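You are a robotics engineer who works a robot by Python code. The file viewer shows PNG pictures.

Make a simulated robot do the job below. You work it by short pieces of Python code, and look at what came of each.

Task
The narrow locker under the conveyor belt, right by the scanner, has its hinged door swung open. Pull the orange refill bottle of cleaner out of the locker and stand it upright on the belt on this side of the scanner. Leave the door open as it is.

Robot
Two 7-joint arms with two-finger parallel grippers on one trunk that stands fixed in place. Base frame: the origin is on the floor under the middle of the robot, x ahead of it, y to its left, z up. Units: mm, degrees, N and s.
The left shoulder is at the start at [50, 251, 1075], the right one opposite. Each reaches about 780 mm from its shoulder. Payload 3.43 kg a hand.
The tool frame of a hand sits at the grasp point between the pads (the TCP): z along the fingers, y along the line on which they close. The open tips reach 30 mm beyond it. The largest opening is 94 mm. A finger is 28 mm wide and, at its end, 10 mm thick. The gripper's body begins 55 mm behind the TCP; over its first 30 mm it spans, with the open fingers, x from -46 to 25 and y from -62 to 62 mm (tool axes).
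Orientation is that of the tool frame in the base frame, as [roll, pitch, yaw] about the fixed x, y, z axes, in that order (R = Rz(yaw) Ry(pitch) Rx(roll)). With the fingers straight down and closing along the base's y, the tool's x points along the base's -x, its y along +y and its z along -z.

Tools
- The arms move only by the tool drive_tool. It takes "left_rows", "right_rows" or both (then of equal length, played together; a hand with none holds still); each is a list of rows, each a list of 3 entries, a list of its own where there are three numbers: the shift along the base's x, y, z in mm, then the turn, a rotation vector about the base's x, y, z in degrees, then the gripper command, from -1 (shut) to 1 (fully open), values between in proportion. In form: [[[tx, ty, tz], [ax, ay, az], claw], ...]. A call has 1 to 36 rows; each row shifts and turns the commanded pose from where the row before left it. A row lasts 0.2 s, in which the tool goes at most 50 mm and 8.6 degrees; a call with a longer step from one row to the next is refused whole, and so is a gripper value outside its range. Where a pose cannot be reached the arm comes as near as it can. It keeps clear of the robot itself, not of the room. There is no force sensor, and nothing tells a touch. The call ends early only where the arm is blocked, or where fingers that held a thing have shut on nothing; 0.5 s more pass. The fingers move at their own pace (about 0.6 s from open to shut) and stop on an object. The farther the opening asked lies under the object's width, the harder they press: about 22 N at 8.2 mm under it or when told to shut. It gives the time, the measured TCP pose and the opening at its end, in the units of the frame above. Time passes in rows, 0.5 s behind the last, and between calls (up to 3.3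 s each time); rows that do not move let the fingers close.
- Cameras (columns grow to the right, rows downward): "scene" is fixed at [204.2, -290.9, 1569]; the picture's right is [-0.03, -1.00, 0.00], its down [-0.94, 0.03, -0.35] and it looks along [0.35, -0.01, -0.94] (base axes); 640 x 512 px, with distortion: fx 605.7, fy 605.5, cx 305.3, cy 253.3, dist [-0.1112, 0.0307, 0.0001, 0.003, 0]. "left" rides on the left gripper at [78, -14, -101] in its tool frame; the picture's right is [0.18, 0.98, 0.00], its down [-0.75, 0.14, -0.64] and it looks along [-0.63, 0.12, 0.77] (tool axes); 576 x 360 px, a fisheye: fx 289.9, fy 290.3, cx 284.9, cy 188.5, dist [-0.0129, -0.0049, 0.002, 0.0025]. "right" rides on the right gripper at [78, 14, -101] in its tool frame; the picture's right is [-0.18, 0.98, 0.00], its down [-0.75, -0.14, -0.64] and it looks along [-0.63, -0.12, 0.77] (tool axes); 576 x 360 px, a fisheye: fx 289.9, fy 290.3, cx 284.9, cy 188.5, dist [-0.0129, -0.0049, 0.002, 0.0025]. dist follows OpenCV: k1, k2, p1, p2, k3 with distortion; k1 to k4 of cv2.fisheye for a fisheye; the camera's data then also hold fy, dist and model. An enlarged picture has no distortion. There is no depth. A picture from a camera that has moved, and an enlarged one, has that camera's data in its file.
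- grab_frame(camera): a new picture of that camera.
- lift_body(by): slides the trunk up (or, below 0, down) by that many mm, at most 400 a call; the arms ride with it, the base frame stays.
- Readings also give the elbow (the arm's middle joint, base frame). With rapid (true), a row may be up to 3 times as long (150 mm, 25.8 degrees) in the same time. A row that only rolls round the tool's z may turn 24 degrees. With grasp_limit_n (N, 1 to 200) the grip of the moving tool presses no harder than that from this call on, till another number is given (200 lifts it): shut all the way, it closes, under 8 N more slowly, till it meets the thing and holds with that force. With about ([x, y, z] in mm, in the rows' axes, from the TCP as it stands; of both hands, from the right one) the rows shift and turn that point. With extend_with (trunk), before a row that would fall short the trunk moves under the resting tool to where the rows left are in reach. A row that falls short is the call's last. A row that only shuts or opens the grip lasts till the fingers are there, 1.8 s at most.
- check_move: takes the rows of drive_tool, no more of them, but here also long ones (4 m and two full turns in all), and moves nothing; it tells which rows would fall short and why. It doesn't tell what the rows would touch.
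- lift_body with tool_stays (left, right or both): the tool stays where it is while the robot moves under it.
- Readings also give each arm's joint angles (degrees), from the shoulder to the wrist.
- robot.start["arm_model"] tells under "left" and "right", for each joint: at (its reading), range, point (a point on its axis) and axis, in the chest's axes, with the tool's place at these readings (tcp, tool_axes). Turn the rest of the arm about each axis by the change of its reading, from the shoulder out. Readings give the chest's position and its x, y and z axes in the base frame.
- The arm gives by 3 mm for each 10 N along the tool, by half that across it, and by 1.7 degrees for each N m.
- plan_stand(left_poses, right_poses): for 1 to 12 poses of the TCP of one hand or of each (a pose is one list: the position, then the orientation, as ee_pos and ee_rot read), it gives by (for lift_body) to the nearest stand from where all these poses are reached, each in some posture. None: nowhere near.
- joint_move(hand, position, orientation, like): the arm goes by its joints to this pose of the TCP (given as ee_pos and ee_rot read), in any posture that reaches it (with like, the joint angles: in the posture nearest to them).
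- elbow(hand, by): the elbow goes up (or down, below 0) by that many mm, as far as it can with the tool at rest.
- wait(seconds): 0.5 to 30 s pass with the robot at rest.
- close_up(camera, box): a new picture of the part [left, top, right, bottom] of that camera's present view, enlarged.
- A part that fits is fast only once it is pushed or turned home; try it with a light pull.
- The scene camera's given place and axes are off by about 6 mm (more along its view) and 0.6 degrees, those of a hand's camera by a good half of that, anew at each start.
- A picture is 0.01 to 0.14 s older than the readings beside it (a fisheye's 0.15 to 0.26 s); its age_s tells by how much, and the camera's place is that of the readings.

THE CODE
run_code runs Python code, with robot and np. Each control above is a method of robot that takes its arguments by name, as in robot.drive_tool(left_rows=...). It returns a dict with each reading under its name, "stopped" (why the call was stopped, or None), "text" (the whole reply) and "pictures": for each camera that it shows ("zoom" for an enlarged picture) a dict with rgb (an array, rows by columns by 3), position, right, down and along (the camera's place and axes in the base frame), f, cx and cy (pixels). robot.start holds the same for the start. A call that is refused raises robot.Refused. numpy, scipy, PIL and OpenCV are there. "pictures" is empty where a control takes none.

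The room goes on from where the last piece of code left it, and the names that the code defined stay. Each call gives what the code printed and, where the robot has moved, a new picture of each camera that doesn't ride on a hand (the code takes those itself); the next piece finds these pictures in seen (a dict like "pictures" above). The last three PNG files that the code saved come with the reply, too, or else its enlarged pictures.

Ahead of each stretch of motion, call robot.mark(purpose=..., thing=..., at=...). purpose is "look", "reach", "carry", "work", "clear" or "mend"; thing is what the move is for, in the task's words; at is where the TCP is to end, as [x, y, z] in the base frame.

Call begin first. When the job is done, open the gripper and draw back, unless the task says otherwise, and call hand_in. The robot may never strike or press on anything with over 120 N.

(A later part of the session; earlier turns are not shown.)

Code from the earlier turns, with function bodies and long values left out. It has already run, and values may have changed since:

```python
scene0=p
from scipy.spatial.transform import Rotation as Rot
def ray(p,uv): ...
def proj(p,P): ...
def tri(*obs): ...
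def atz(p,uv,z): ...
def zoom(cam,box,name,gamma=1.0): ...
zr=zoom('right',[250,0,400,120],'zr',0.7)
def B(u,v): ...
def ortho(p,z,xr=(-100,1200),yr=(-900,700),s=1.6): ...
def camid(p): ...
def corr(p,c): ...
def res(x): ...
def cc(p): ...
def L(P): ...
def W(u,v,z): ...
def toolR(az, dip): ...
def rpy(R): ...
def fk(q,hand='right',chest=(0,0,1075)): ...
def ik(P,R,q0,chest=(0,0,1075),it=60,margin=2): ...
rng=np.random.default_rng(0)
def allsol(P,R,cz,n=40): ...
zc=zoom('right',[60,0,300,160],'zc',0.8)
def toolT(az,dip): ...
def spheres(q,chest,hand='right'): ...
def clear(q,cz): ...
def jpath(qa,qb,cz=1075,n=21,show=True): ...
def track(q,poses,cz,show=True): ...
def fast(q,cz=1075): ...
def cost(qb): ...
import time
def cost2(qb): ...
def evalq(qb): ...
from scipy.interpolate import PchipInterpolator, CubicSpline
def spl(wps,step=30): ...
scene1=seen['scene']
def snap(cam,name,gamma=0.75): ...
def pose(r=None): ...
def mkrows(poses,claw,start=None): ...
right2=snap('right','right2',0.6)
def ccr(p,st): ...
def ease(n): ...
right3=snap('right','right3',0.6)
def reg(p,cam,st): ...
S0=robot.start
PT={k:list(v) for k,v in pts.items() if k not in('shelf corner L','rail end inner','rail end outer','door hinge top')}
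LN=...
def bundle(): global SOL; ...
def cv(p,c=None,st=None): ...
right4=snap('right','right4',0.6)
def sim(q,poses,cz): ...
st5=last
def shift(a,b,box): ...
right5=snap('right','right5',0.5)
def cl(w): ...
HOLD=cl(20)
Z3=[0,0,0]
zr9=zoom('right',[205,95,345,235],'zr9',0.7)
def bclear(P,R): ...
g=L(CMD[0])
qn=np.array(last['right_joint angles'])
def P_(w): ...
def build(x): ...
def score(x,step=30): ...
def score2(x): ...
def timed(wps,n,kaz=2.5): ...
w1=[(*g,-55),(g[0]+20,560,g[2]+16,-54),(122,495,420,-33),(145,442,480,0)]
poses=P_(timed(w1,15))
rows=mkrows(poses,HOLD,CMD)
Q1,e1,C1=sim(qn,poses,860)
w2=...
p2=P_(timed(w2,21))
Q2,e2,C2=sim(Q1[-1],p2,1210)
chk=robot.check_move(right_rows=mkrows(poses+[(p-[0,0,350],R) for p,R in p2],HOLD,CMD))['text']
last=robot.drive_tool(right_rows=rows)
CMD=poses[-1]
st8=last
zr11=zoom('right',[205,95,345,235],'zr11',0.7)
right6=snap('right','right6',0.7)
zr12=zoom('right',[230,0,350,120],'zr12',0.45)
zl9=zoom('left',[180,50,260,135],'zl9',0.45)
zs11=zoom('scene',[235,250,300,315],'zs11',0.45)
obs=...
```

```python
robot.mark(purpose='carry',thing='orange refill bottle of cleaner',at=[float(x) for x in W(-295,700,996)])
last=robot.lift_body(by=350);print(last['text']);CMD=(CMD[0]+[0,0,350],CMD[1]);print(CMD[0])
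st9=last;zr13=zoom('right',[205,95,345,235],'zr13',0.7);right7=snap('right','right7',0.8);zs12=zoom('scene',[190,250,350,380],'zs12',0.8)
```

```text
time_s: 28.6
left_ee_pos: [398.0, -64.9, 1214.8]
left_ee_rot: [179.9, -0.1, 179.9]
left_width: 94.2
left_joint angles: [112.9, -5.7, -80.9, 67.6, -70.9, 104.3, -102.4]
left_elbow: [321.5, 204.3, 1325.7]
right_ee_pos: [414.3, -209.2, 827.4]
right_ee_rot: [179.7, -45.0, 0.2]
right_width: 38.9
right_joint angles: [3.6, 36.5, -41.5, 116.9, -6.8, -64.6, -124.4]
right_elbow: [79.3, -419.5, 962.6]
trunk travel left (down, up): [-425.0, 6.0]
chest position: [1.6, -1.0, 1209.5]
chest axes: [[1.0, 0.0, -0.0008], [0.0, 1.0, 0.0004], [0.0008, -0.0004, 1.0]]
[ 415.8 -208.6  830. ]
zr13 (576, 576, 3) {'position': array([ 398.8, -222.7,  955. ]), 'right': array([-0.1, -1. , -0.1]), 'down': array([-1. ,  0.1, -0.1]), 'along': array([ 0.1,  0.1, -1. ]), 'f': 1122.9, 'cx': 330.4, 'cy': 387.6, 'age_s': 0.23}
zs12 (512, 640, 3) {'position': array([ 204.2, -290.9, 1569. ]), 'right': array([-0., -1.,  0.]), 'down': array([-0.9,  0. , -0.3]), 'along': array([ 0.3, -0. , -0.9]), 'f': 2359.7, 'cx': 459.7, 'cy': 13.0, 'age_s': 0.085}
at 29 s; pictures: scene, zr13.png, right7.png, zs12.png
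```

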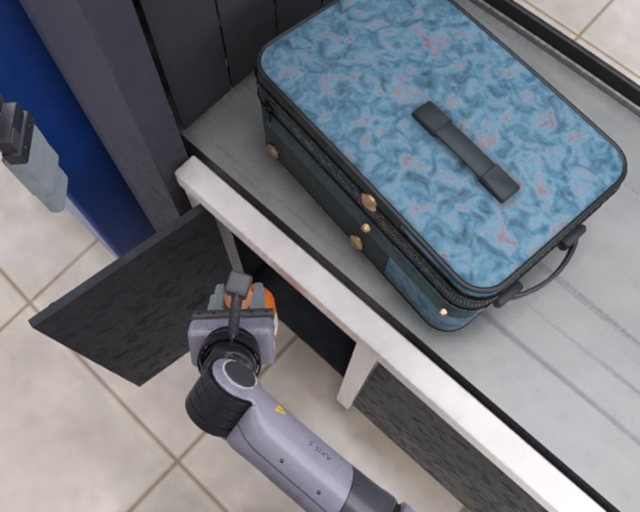

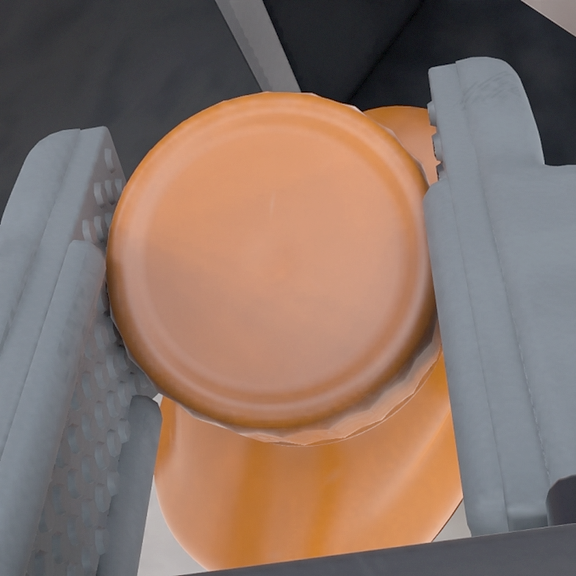

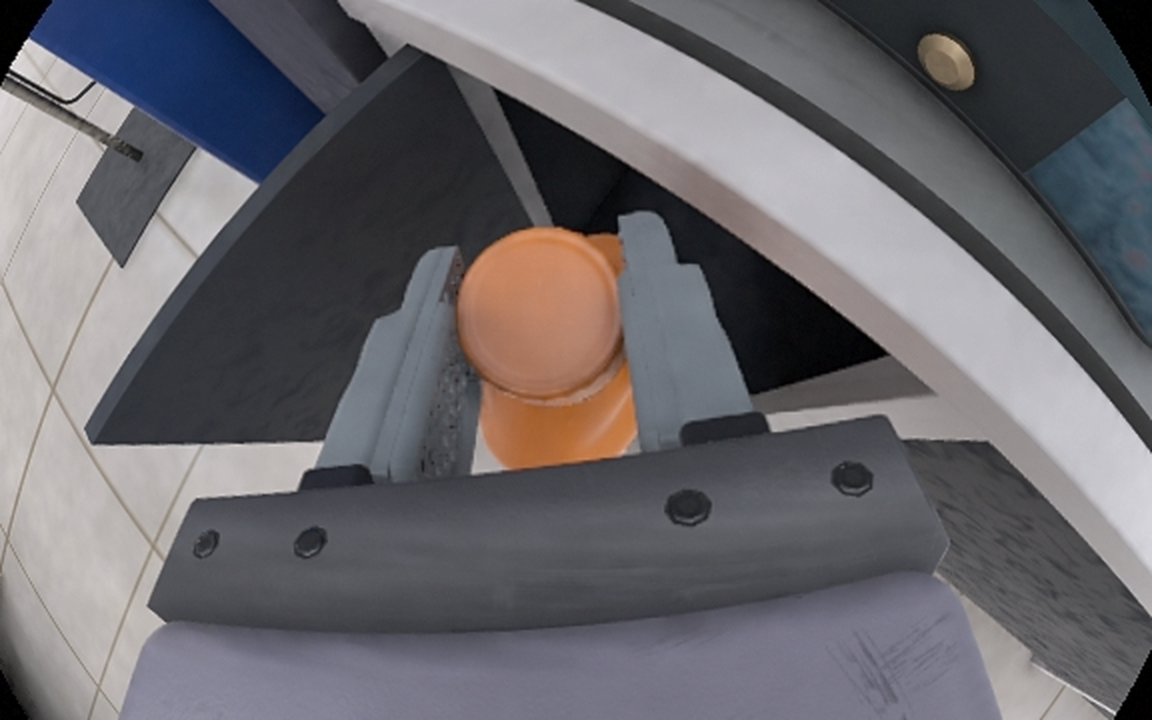

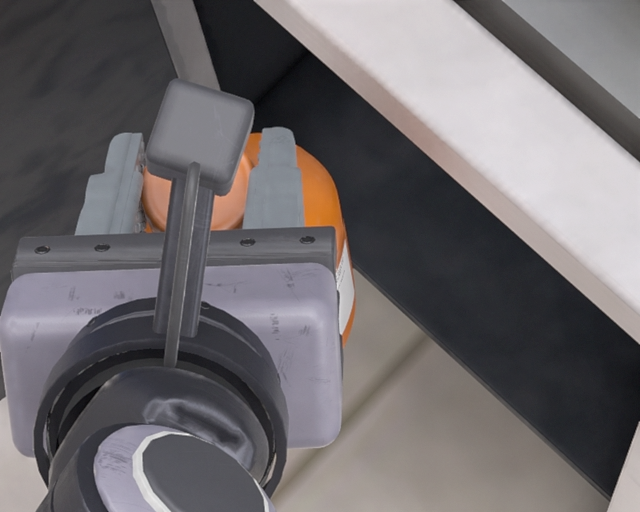

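```python
print('handle',[L(atz(cv(scene1),uv,850)) for uv in [(585,229),(566,268),(497,306)]],'corner',[L(atz(cv(scene1),uv,930)) for uv in [(450,305),(475,310),(500,295)]])
qn=np.array(last['right_joint angles']);Pn,Rn=pose();g=L(Pn)
for azf in (-70,-85):
    w2=[(*g,0),(135,442,990,-5),(112,470,1045,-20),(0,520,1048,-52),(-110,537,1048,-77),(-222,585,1042,-85),(-275,700,1018,azf)]
    p2=P_(timed(w2,27));Q2,e2,C2=sim(qn,p2,1210);print([round(bclear(*p)) for p in p2],C2.min(0),e2,abs(np.diff(Q2,axis=0)).max(0),Q2[-1],L(fk(Q2[-1],'right',(0,0,1210))[2][3]))
    rows=mkrows(p2,HOLD,(Pn,CMD[1]));print(max(np.linalg.norm(r[0]) for r in rows),max(np.linalg.norm(r[1]) for r in rows))
    zt2=p2[-1][1].as_matrix()[:,2]
    print(robot.check_move(right_rows=rows+[[[0,0,-30],Z3,HOLD],[[float(x) for x in -zt2*70+[0,0,40]],Z3,1]])['text'])
```

```text
handle [array([-126.8,  817.2,  850. ]), array([-138.4,  754.3,  850. ]), array([-101.9,  653.2,  850. ])] corner [array([-58.3, 585. , 930. ]), array([-82.3, 599.2, 930. ]), array([-92.7, 631.9, 930. ])]
[30, 30, 30, 29, 29, 29, 29, 24, 32, 38, 39, 40, 40, 34, 30, 26, 21, 11, 10, 22, 32, 27, 21, 17, 13, 11, 10] [70.3 80.8 86. ] 9.37037396113171e-05 [15.2 11.7 14.9  5.3 11.1  9.  20.2] [ 108.6  110.4 -113.7  107.7   38.2  -72.4 -102.5] [-401.5  357.  1174.7]
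39.41746814894667 8.324240667066121
every row is in reach
[30, 30, 30, 29, 29, 29, 29, 25, 31, 38, 39, 40, 40, 34, 30, 26, 21, 13, 9, 20, 32, 27, 22, 17, 13, 11, 10] [70.3 80.7 86.2] 9.454382188684473e-05 [15.9 12.5 15.5  6.3 11.9  9.3 21.2] [ 109.3  103.3 -116.1  104.1   38.7  -83.6  -87.8] [-383.4  387.2 1184.8]
39.02385358205347 8.259130870803444
every row is in reach
at 29 s; pictures: scene
```

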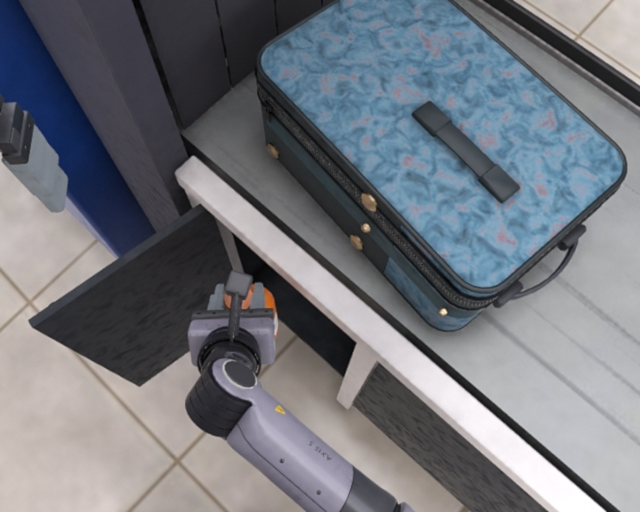

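```python
X,e=tri((cv(scene1),(443,312)),(cv(right0),B(442,262)));print('stud',L(X),e)
reg(right7,2,st9)
print('bottom',[L(atz(cv(p),uv,753)) for p,uv in [(right7,B(820,0)),(right7,B(1020,180)),(right7,B(1140,340)),(scene1,(425,321)),(scene1,(445,331)),(scene1,(465,326)),(zc,(470,407)),(zc,(440,403)),(zc,(415,415))]])
print('top',[L(atz(cv(p),uv,940)) for p,uv in [(scene1,(262,75)),(scene1,(400,225)),(scene1,(462,288)),(scene1,(482,297)),(scene1,(505,287)),(right0,B(560,462)),(right0,B(420,378))]])
```

```text
stud [-56.2 603.  845.8] [0.4 0.4]
bottom [array([158.4, 640.4, 753. ]), array([ 41.3, 623.3, 753. ]), array([-55.3, 609.9, 753. ]), array([-45. , 608.7, 753. ]), array([-74.5, 616.4, 753. ]), array([-90.8, 640.8, 753. ]), array([-51.1, 605.9, 753. ]), array([-75.9, 618. , 753. ]), array([-90.3, 641.8, 753. ])]
top [array([301.1, 659.3, 940. ]), array([ 41.5, 617.1, 940. ]), array([-56.3, 605.5, 940. ]), array([-78.9, 612.2, 940. ]), array([-90.9, 638.6, 940. ]), array([ 39.4, 619.6, 940. ]), array([-46.3, 608.6, 940. ])]
at 29 s; pictures: none, as the robot has not moved
```

```python
ca,sa=np.cos(np.radians(8.6)),np.sin(np.radians(8.6))
def dcase(l):  # plan-view distance to the suitcase (rounded corner) and its handle
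    d=l[:,:2]-[-49,648];a_=d[:,0]*ca+d[:,1]*sa;b_=-d[:,0]*sa+d[:,1]*ca
    d1=np.hypot(np.maximum(0,-a_),np.maximum(0,-b_))-47
    A_=np.array([-108,660.]);B_=np.array([-145,760.]);t=np.clip((l[:,:2]-A_)@(B_-A_)/((B_-A_)@(B_-A_)),0,1.5)
    return np.minimum(d1,np.linalg.norm(l[:,:2]-A_-t[:,None]*(B_-A_),axis=1)-12)
th=np.linspace(0,2*np.pi,48);FP=np.stack([56*np.sign(np.cos(th))*abs(np.cos(th))**.7,38*np.sign(np.sin(th))*abs(np.sin(th))**.7,0*th],1)
def bcase(w):
    out=[]
    for x in w:
        c=W(*x[:3])+toolT(x[3],45).apply([6,0,6]);out.append(dcase(L(c+Rot.from_euler('z',x[3]-35,degrees=True).apply(FP))).min())
    return np.array(out)
for a2,a3,a4,a5 in [(-20,-55,-75,-88),(-25,-60,-78,-90),(-22,-56,-72,-84)]:
    w2=[(*g,0),(135,440,990,-6),(108,466,1045,a2),(10,505,1048,a3),(-60,517,1048,a4),(-130,535,1047,a5),(-222,590,1040,a5),(-270,700,1018,-85)]
    w=timed(w2,30);p2=P_(w);Q2,e2,C2=sim(qn,p2,1210)
    print(bcase(w).round().min(),C2.min(0),e2,Q2.max(0),Q2.min(0),abs(np.diff(Q2,axis=0)).max(0),Q2[-1])
    rows=mkrows(p2,HOLD,(Pn,CMD[1]));print(max(np.linalg.norm(r[0]) for r in rows),max(np.linalg.norm(r[1]) for r in rows))
    zt2=p2[-1][1].as_matrix()[:,2]
    print(robot.check_move(right_rows=rows+[[[0,0,-30],Z3,HOLD],[[float(x) for x in -zt2*70+[0,0,40]],Z3,1]])['text'])
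```

```text
33.0 [69.7 82.9 84. ] 0.03444126518613714 [135.  106.6 -32.6 140.4  60.1 -64.8 -39.5] [   3.7   32.8 -145.   104.2   -6.4 -113.  -128.8] [39.9 11.4 42.5  5.4 10.2  8.5 18.5] [  93.8  101.4 -104.   104.2   41.1  -81.8  -84.3]
34.937986488427555 8.824014559251829
every row is in reach
34.0 [69.8 73.5 83.1] 0.035250614071184634 [134.7 105.3 -33.1 139.7  62.  -64.8 -37.2] [   3.7   32.4 -145.   104.2   -6.4 -113.  -128.8] [57.3 12.  59.7  5.2 13.   8.9 22.7] [ 75.  101.  -88.6 104.2  43.5 -79.3 -81.5]
35.052667748986615 8.818969280483179
right hand would fall short: row 21, 22, 23, 24 (row 21: joint 3, 6 at its end (1 is at the shoulder); short by 34.0 mm and 0.0 degrees; another posture of the arm reaches the last pose; with extend_with the robot looks for a place from which the rows are in reach)
32.0 [69.8 80.6 83.8] 0.03180127405141665 [135.9 111.2 -32.9 140.3  56.3 -64.8 -44.2] [   3.7   32.7 -145.   104.2   -6.4 -113.  -128.8] [18.7 11.3 22.2  5.7 11.5  8.5 19.9] [ 117.   103.6 -122.3  104.2   37.4  -85.3  -88.7]
34.56806494579894 8.655384088660464
right hand would fall short: row 20 (row 20: joint 3, 6 at its end (1 is at the shoulder); short by 4.0 mm and 0.0 degrees; another posture of the arm reaches the last pose; with extend_with the robot looks for a place from which the rows are in reach)
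at 29 s; pictures: scene
```

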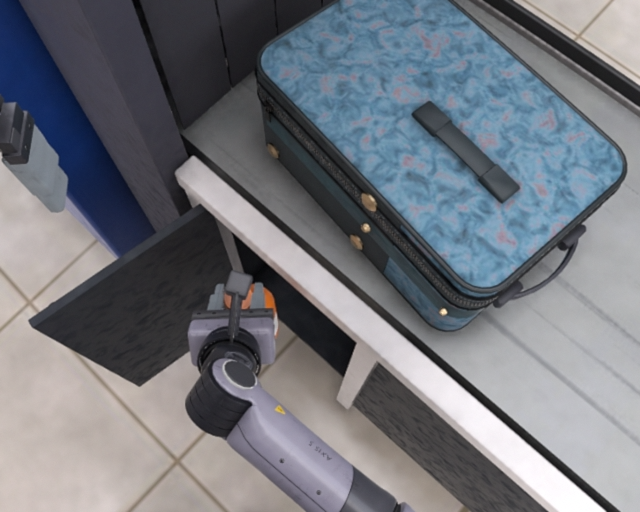

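```python
def build3(x):
    u2,a1,u3,a2,v4,a3,v5,a4,v6,a5,v7,a6,a7,z3,z4,z5=x
    return [(*g,0),(u2,440,975,a1),(u3,466,z3,a2),(10,v4,z4,a3),(-60,v5,z4,a4),(-130,v6,z5,a5),(-222,v7,z5,a6),(-270,700,1016,a7)]
def score3(x,n=30):
    w=timed(build3(x),n);p2=P_(w);q=qn;Q=[qn];e=0
    for P,R in p2:
        q,e_,Ps=ik(P,R,q,(1,-1,1209.5),it=25);Q.append(q);e=max(e,e_)
    Q=np.array(Q);dq=np.diff(Q,axis=0);bc=bcase(w).min()
    s=np.sqrt((dq**2).sum())*3+5000*e+6*max(0,Q[:,3].max()-141)+max(0,-Q[:,6].min()-163)*2+3*max(0,15-Q[:,1].min())+8*max(0,26-bc)+2*max(0,-Q[:,2].min()-110)
    return s,Q,bc,e
RES=[]
for x in [np.array([135,-6,108,-20,510,-48,522,-62,545,-70,610,-70,-70,1028,1026,1026.]),np.array([135,-6,108,-25,510,-50,522,-62,545,-62,620,-55,-55,1028,1026,1026.])]:
    bs=score3(x)[0];t0=time.time()
    while time.time()-t0<27:
        y=x+rng.normal(size=16)*np.array([8,5,8,5,3,4,3,4,4,4,8,4,5,4,4,4])*(rng.random(16)<.4);y[[0,2]]=np.clip(y[[0,2]],60,150);y[13:]=np.maximum(y[13:],1024)
        s_=score3(y)[0]
        if s_<bs: x,bs=y,s_
    s_,Q,bc,e=score3(x);print(x,s_,bc,e,np.min([fast(q,1210) for q in Q],axis=0));print(Q[::2]);RES.append(x)
```

```text
[ 148.6    1.3  105.9  -18.1  508.9  -47.6  520.8  -65.6  549.6  -76.1  635.3  -79.6  -74.9 1034.2 1024.  1030.3] 173.47366387832403 26.245166014197167 6.859573464662252e-05 [59.2 81.1 86.8]
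[[   3.6   36.5  -41.5  116.9   -6.8  -64.6 -124.4]
 [   4.2   36.8  -41.3  118.9   -5.6  -66.3 -125.1]
 [   6.5   37.7  -40.2  124.    -1.8  -71.8 -127.2]
 [  10.9   38.1  -38.   130.6    3.9  -80.7 -129.8]
 [  17.4   37.1  -35.1  136.2   10.5  -91.3 -132. ]
 [  24.    34.3  -31.   140.3   10.5 -108.9 -127.2]
 [  39.5   51.   -47.1  141.1   21.6 -113.   -98.7]
 [  50.9   62.7  -61.1  141.1   29.4 -113.   -79.1]
 [  68.2   71.2  -80.3  141.5   38.2 -113.   -62.4]
 [  75.6   79.6  -88.5  141.8   42.8 -112.8  -55. ]
 [  76.    90.7  -87.8  139.7   43.8 -108.2  -58.1]
 [  75.9  100.1  -87.9  133.7   42.3  -98.2  -66.5]
 [  75.9  104.5  -87.9  123.7   42.2  -88.2  -75.4]
 [  75.6  105.7  -88.7  115.1   42.1  -79.1  -82.3]
 [  75.1  105.6  -89.7  109.4   42.3  -72.5  -86.8]
 [  75.   105.5  -90.   107.3   42.5  -70.2  -88.3]]
[ 142.5   -8.8   93.7  -23.2  510.5  -50.8  519.9  -65.1  558.5  -78.5  632.8  -79.   -72.6 1044.4 1024.  1026.4] 182.3078808023263 26.892108665402844 0.00016900847297392308 [55.3 81.  78.1]
[[   3.6   36.5  -41.5  116.9   -6.8  -64.6 -124.4]
 [   3.9   36.8  -41.2  118.9   -5.9  -66.4 -124.8]
 [   5.7   37.2  -40.   123.9   -3.3  -72.5 -126. ]
 [   9.6   35.8  -38.   130.4   -0.5  -83.8 -127.1]
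 [  16.6   31.5  -36.2  135.6    1.2  -99.2 -127.7]
 [  33.4   40.2  -41.9  140.5   14.4 -113.  -112.4]
 [  53.3   55.6  -60.   142.    29.5 -113.   -87.7]
 [  62.7   63.3  -73.2  140.1   34.1 -113.   -71.7]
 [  73.7   70.9  -86.1  140.9   40.1 -113.   -59.5]
 [  75.8   80.   -88.8  141.8   42.9 -112.7  -54.8]
 [  76.1   88.8  -88.2  137.1   44.3 -109.   -56.6]
 [  75.8   99.3  -88.5  132.4   42.   -97.7  -66.3]
 [  75.7  105.   -88.7  123.8   41.6  -86.9  -75.4]
 [  75.4  106.5  -89.4  115.5   41.7  -77.3  -83. ]
 [  75.1  106.6  -90.1  109.8   42.1  -70.4  -88.3]
 [  75.   106.4  -90.3  107.8   42.4  -68.   -90.1]]
at 29 s; pictures: none, as the robot has not moved
```

```python
w=timed(build3(RES[0]),30);p2=P_(w);rows=mkrows(p2,HOLD,(Pn,CMD[1]))
print([round(bclear(*p)) for p in p2[:12]],w[:,2].round(),bcase(timed(build3(RES[0]),200)).min(),max(np.linalg.norm(r[0]) for r in rows),max(np.linalg.norm(r[1]) for r in rows))
zt2=p2[-1][1].as_matrix()[:,2]
chk=robot.check_move(right_rows=rows+[[[0,0,-30],Z3,HOLD],[[float(x) for x in -zt2*70+[0,0,40]],Z3,1]])['text'];print(chk)
assert 'every row' in chk
robot.mark(purpose='carry',thing='orange refill bottle of cleaner',at=[float(x) for x in W(-270,700,996)])
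last=robot.drive_tool(right_rows=rows);print(last['text']);CMD=p2[-1];print(CMD[0])
st10=last;right8=snap('right','right8',0.9);zs13=zoom('scene',[520,330,640,450],'zs13',0.9);left8=snap('left','left8',0.9)
```

```text
[30, 30, 30, 30, 31, 31, 31, 31, 25, 23, 26, 24] [ 830.  839.  853.  872.  895.  922.  950.  976. 1003. 1026. 1034. 1032. 1029. 1025. 1024. 1024. 1024. 1024. 1028. 1030. 1030. 1030. 1030. 1030.
 1029. 1025. 1021. 1018. 1017. 1016.] 25.679467105965898 32.66745751151915 8.353012345234138
every row is in reach
time_s: 35.5
left_ee_pos: [398.3, -64.7, 1214.8]
left_ee_rot: [179.8, 0.0, 179.9]
left_width: 94.2
left_joint angles: [113.0, -5.7, -80.8, 67.3, -70.8, 104.4, -102.6]
left_elbow: [318.4, 199.1, 1326.2]
right_ee_pos: [307.3, -686.0, 1016.1]
right_ee_rot: [179.7, -44.9, -74.8]
right_width: 38.9
right_joint angles: [58.5, 105.8, -77.2, 106.9, 44.6, -67.2, -85.3]
right_elbow: [-0.0, -540.7, 1242.4]
right joints allow a turn about the tool's z of: [270.0, -90.0]
trunk travel left (down, up): [-425.0, 6.0]
chest position: [1.5, -0.4, 1209.1]
chest axes: [[1.0, 0.0, -0.0005], [0.0, 1.0, 0.0012], [0.0005, -0.0012, 1.0]]
[ 306.4 -684.8 1016. ]
zs13 (512, 640, 3) {'position': array([ 204.2, -290.9, 1569. ]), 'right': array([-0., -1.,  0.]), 'down': array([-0.9,  0. , -0.3]), 'along': array([ 0.3, -0. , -0.9]), 'f': 2440.2, 'cx': -786.3, 'cy': -313.5, 'age_s': 0.08}
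at 36 s; pictures: scene, right8.png, zs13.png, left8.png
```

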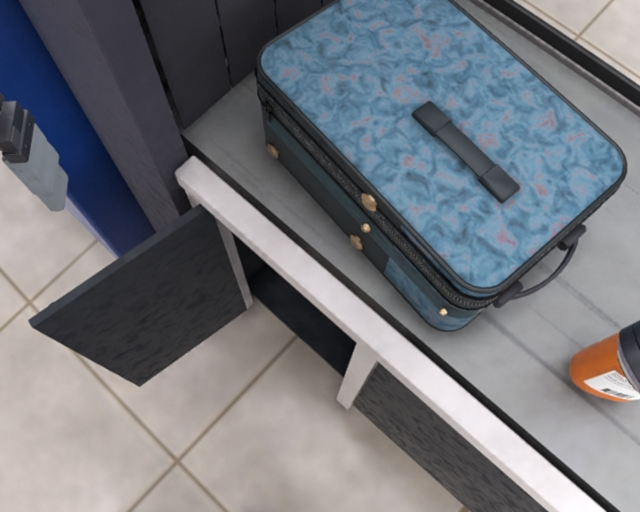

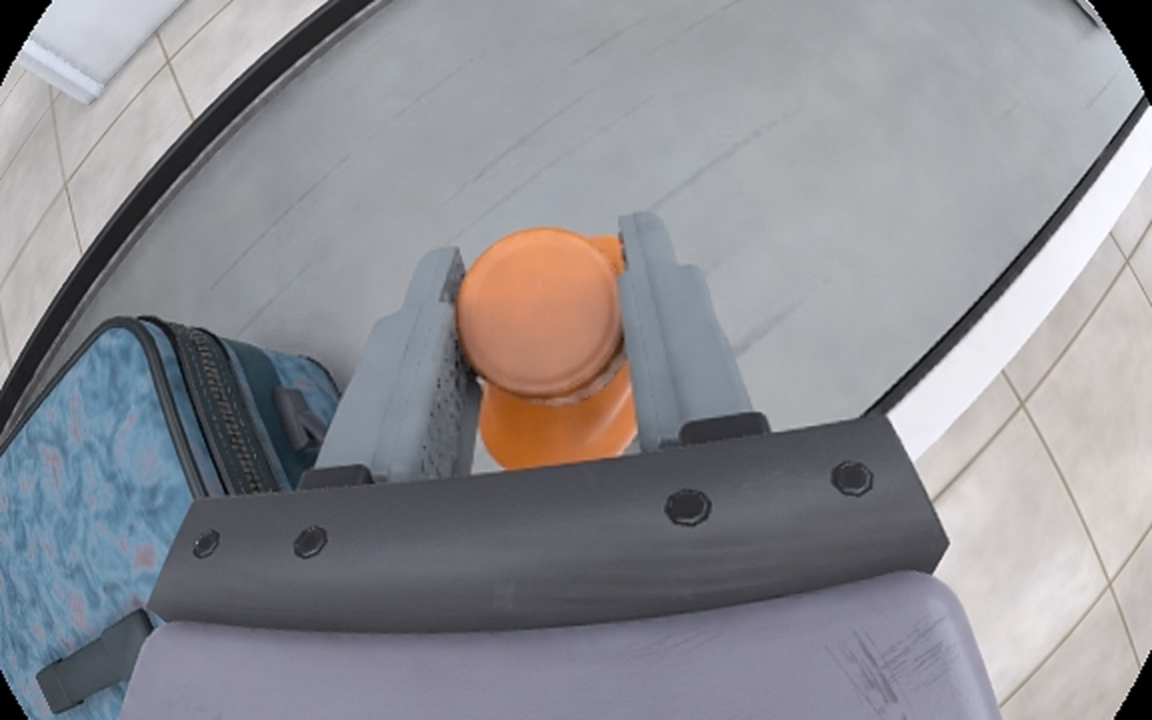

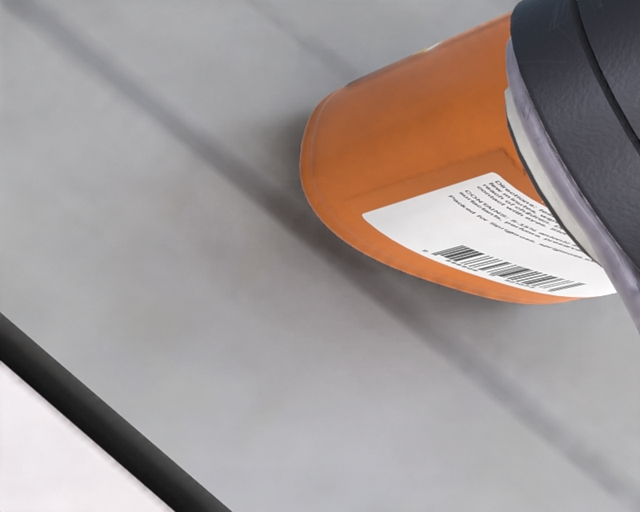

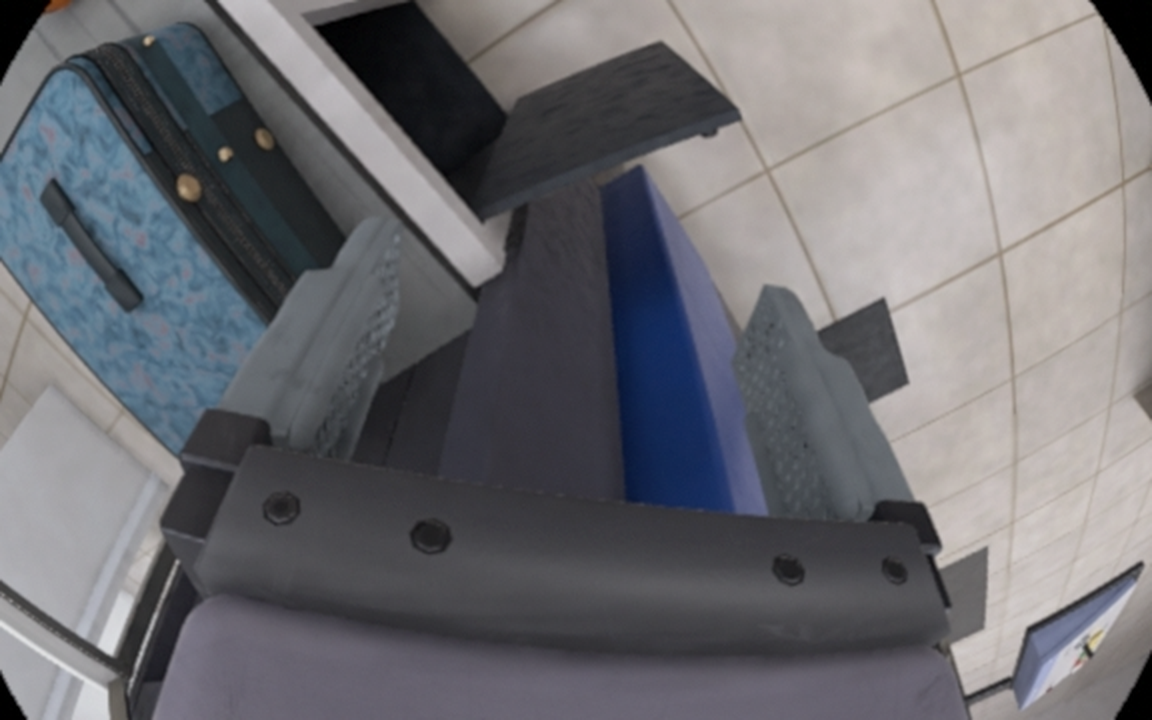

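```python
zA=robot.close_up(camera='scene',box=[555,335,640,420])['pictures']['zoom']
rows=[[[0,0,-d],Z3,HOLD] for d in (4,7,6,4,3,2,1)]
robot.mark(purpose='carry',thing='orange refill bottle of cleaner',at=[float(x) for x in CMD[0]-[0,0,27]])
last=robot.drive_tool(right_rows=rows);print(last['text']);CMD=(CMD[0]-[0,0,27],CMD[1])
st11=last;zs14=zoom('scene',[520,330,640,450],'zs14',0.9);zr14=zoom('right',[205,95,345,235],'zr14',0.7)
p=cv(zs13,0,S0);X=atz(p,(470,262),815)
print('label shift',shift(zs13,zs14,(415,235,530,290)),'if free',proj(p,X-[0,0,27])-proj(p,X))
```

```text
time_s: 37.2
left_ee_pos: [397.9, -64.3, 1215.7]
left_ee_rot: [-180.0, 0.0, 179.9]
left_width: 94.2
left_joint angles: [113.0, -5.7, -80.9, 67.4, -70.9, 104.4, -102.6]
left_elbow: [320.8, 203.4, 1326.8]
right_ee_pos: [307.4, -683.3, 998.0]
right_ee_rot: [179.6, -45.5, -74.6]
right_width: 38.9
right_joint angles: [56.8, 104.3, -79.2, 106.2, 41.9, -65.6, -81.8]
right_elbow: [6.8, -545.8, 1243.7]
right joints allow a turn about the tool's z of: [260.0, -90.0]
trunk travel left (down, up): [-425.0, 6.0]
chest position: [0.2, 1.2, 1210.9]
chest axes: [[1.0, 0.0, 0.0003], [0.0, 1.0, -0.001], [-0.0003, 0.001, 1.0]]
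zs14 (512, 640, 3) {'position': array([ 204.2, -290.9, 1569. ]), 'right': array([-0., -1.,  0.]), 'down': array([-0.9,  0. , -0.3]), 'along': array([ 0.3, -0. , -0.9]), 'f': 2440.2, 'cx': -786.3, 'cy': -313.5, 'age_s': 0.079}
zr14 (576, 576, 3) {'position': array([ 289.1, -670. , 1126.7]), 'right': array([-1. , -0.1, -0.1]), 'down': array([-0.1,  1. , -0.1]), 'along': array([ 0.1, -0.1, -1. ]), 'f': 1122.9, 'cx': 330.4, 'cy': 387.6, 'age_s': 0.224}
label shift (-30.39, 5.79, 0.92) if free [[-41.1  11.1]]
at 37 s; pictures: scene, zs14.png, zr14.png
```

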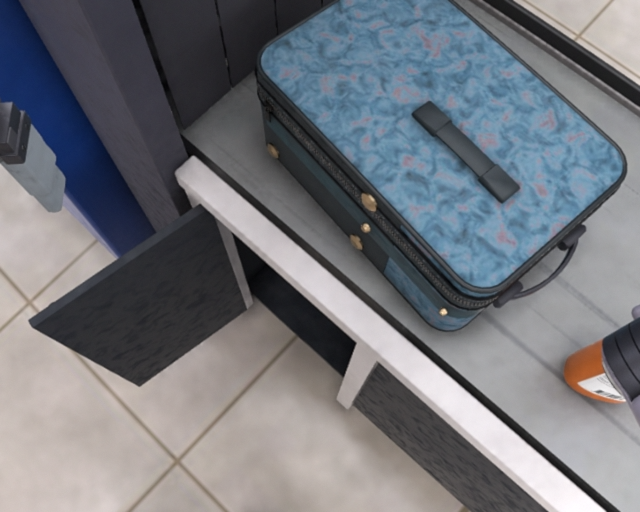

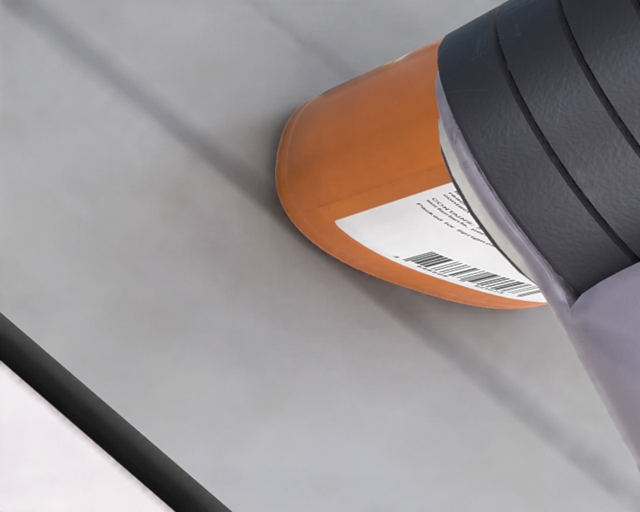

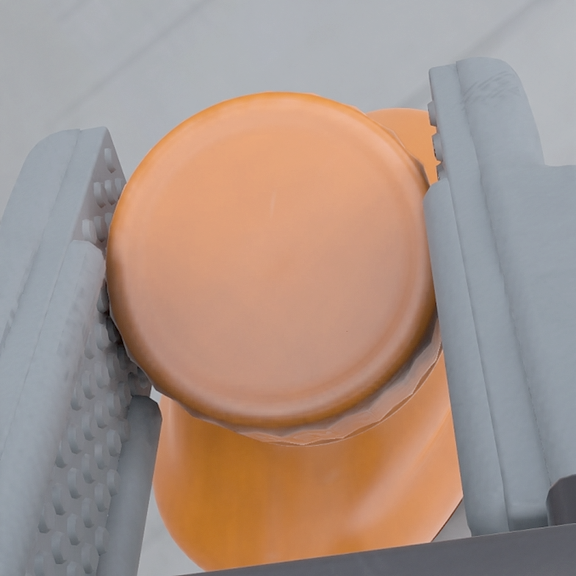

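```python
zt2=CMD[1].as_matrix()[:,2];back=-zt2*65+[0,0,55]
ts=np.r_[0,ease(7)];OP=cl(80)
ret=[[Z3,Z3,OP]]+[[[float(x) for x in back*(b-a_)],Z3,OP] for a_,b in zip(ts[:-1],ts[1:])]
chk=robot.check_move(right_rows=[[[0,0,6],Z3,HOLD]]+ret)['text'];print(chk);assert 'every row' in chk
robot.mark(purpose='clear',thing='orange refill bottle of cleaner',at=[float(x) for x in CMD[0]+back+[0,0,6]])
last=robot.drive_tool(right_rows=[[[0,0,6],Z3,HOLD]]);print(last['right_ee_pos'],last['right_ee_rot'])
assert last['right_ee_pos'][2]<999.5
last=robot.drive_tool(right_rows=ret);print(last['text'])
st12=last;zs15=zoom('scene',[520,330,640,450],'zs15',0.9);right9=snap('right','right9',0.9)
print('label shift',shift(zs14,zs15,(385,240,500,295)))
```

```text
every row is in reach
[307.6, -683.7, 998.0] [179.4, -45.4, -74.6]
time_s: 40.9
left_ee_pos: [397.7, -64.5, 1215.3]
left_ee_rot: [179.9, 0.0, 179.9]
left_width: 94.2
left_joint angles: [113.0, -5.7, -80.8, 67.3, -70.8, 104.5, -102.6]
left_elbow: [320.0, 203.2, 1325.7]
right_ee_pos: [296.0, -641.0, 1096.5]
right_ee_rot: [-179.7, -45.0, -75.1]
right_width: 79.9
right_joint angles: [63.8, 110.7, -66.6, 117.9, 52.1, -81.6, -90.5]
right_elbow: [-27.0, -535.3, 1255.3]
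right joints allow a turn about the tool's z of: [270.0, -90.0]
trunk travel left (down, up): [-425.0, 6.0]
chest position: [-0.5, -0.4, 1209.5]
chest axes: [[1.0, 0.0, 0.0], [0.0, 1.0, 0.0], [0.0, 0.0, 1.0]]
zs15 (512, 640, 3) {'position': array([ 204.2, -290.9, 1569. ]), 'right': array([-0., -1.,  0.]), 'down': array([-0.9,  0. , -0.3]), 'along': array([ 0.3, -0. , -0.9]), 'f': 2440.2, 'cx': -786.3, 'cy': -313.5, 'age_s': 0.111}
label shift (0.47, -0.71, 0.94)
at 41 s; pictures: scene, zs15.png, right9.png
```

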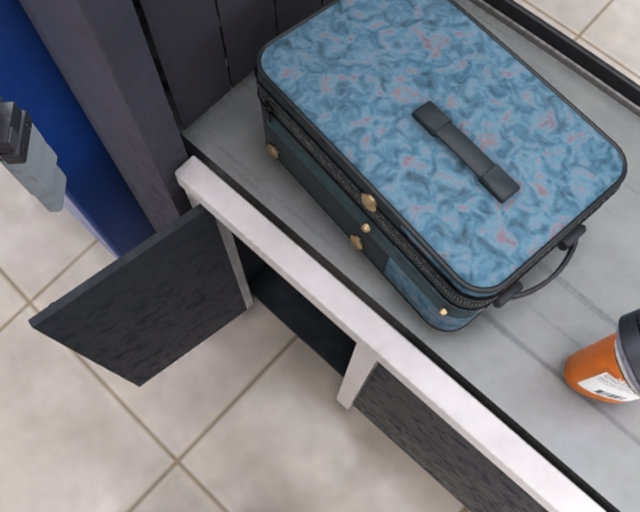

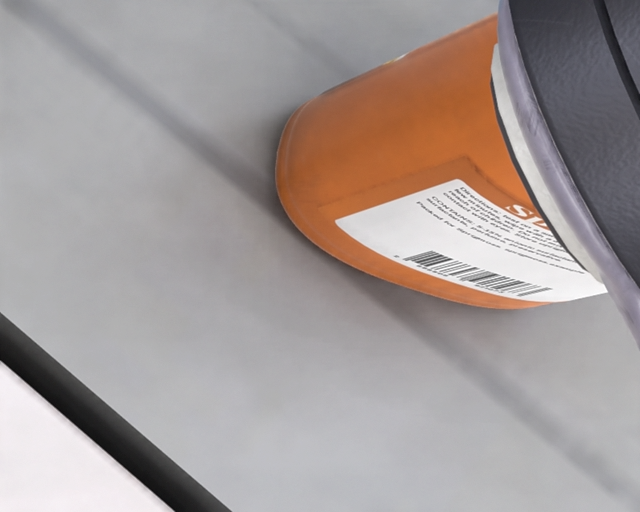

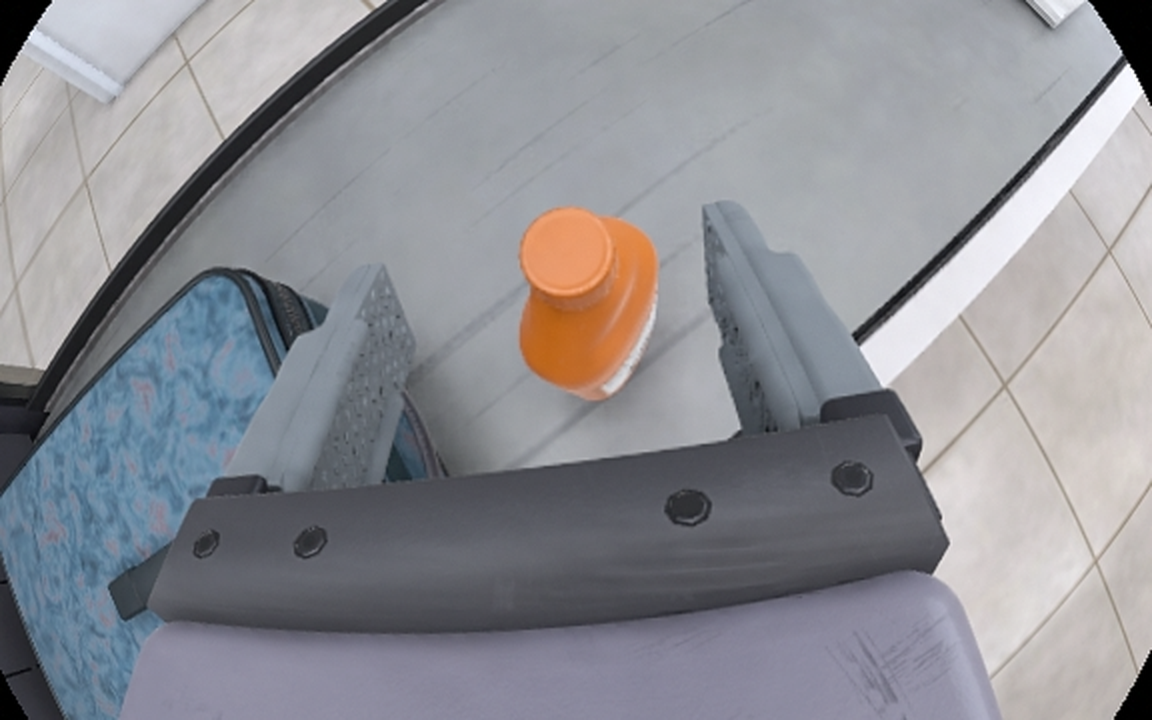

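```python
sf=robot.grab_frame(camera='scene')['pictures']['scene']
print('door',shift(scene0,sf,(100,350,180,400)),shift(scene0,sf,(22,305,70,345)),'suitcase',shift(scene0,sf,(400,90,520,190)),shift(scene1,sf,(420,270,530,335)))
zf=robot.close_up(camera='scene',box=[520,330,640,450])['pictures']['zoom'];print('bottle',shift(zs15,zf,(385,240,500,295)))
print('cap',L(atz(cv(right9,2,st12),B(566,252),998)))
```

```text
door (0.01, -0.0, 1.0) (0.01, -0.0, 1.0) suitcase (0.01, -0.03, 1.0) (0.01, 0.02, 1.0)
bottle (-0.01, 0.0, 1.0)
cap [-270.4  708.6  998. ]
at 41 s; pictures: 141_zoom.png
```

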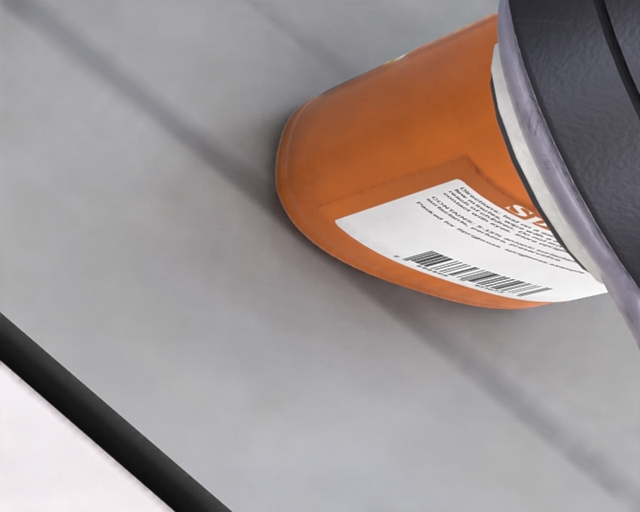

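Request:
hand_in()

```text
Handed in.
```

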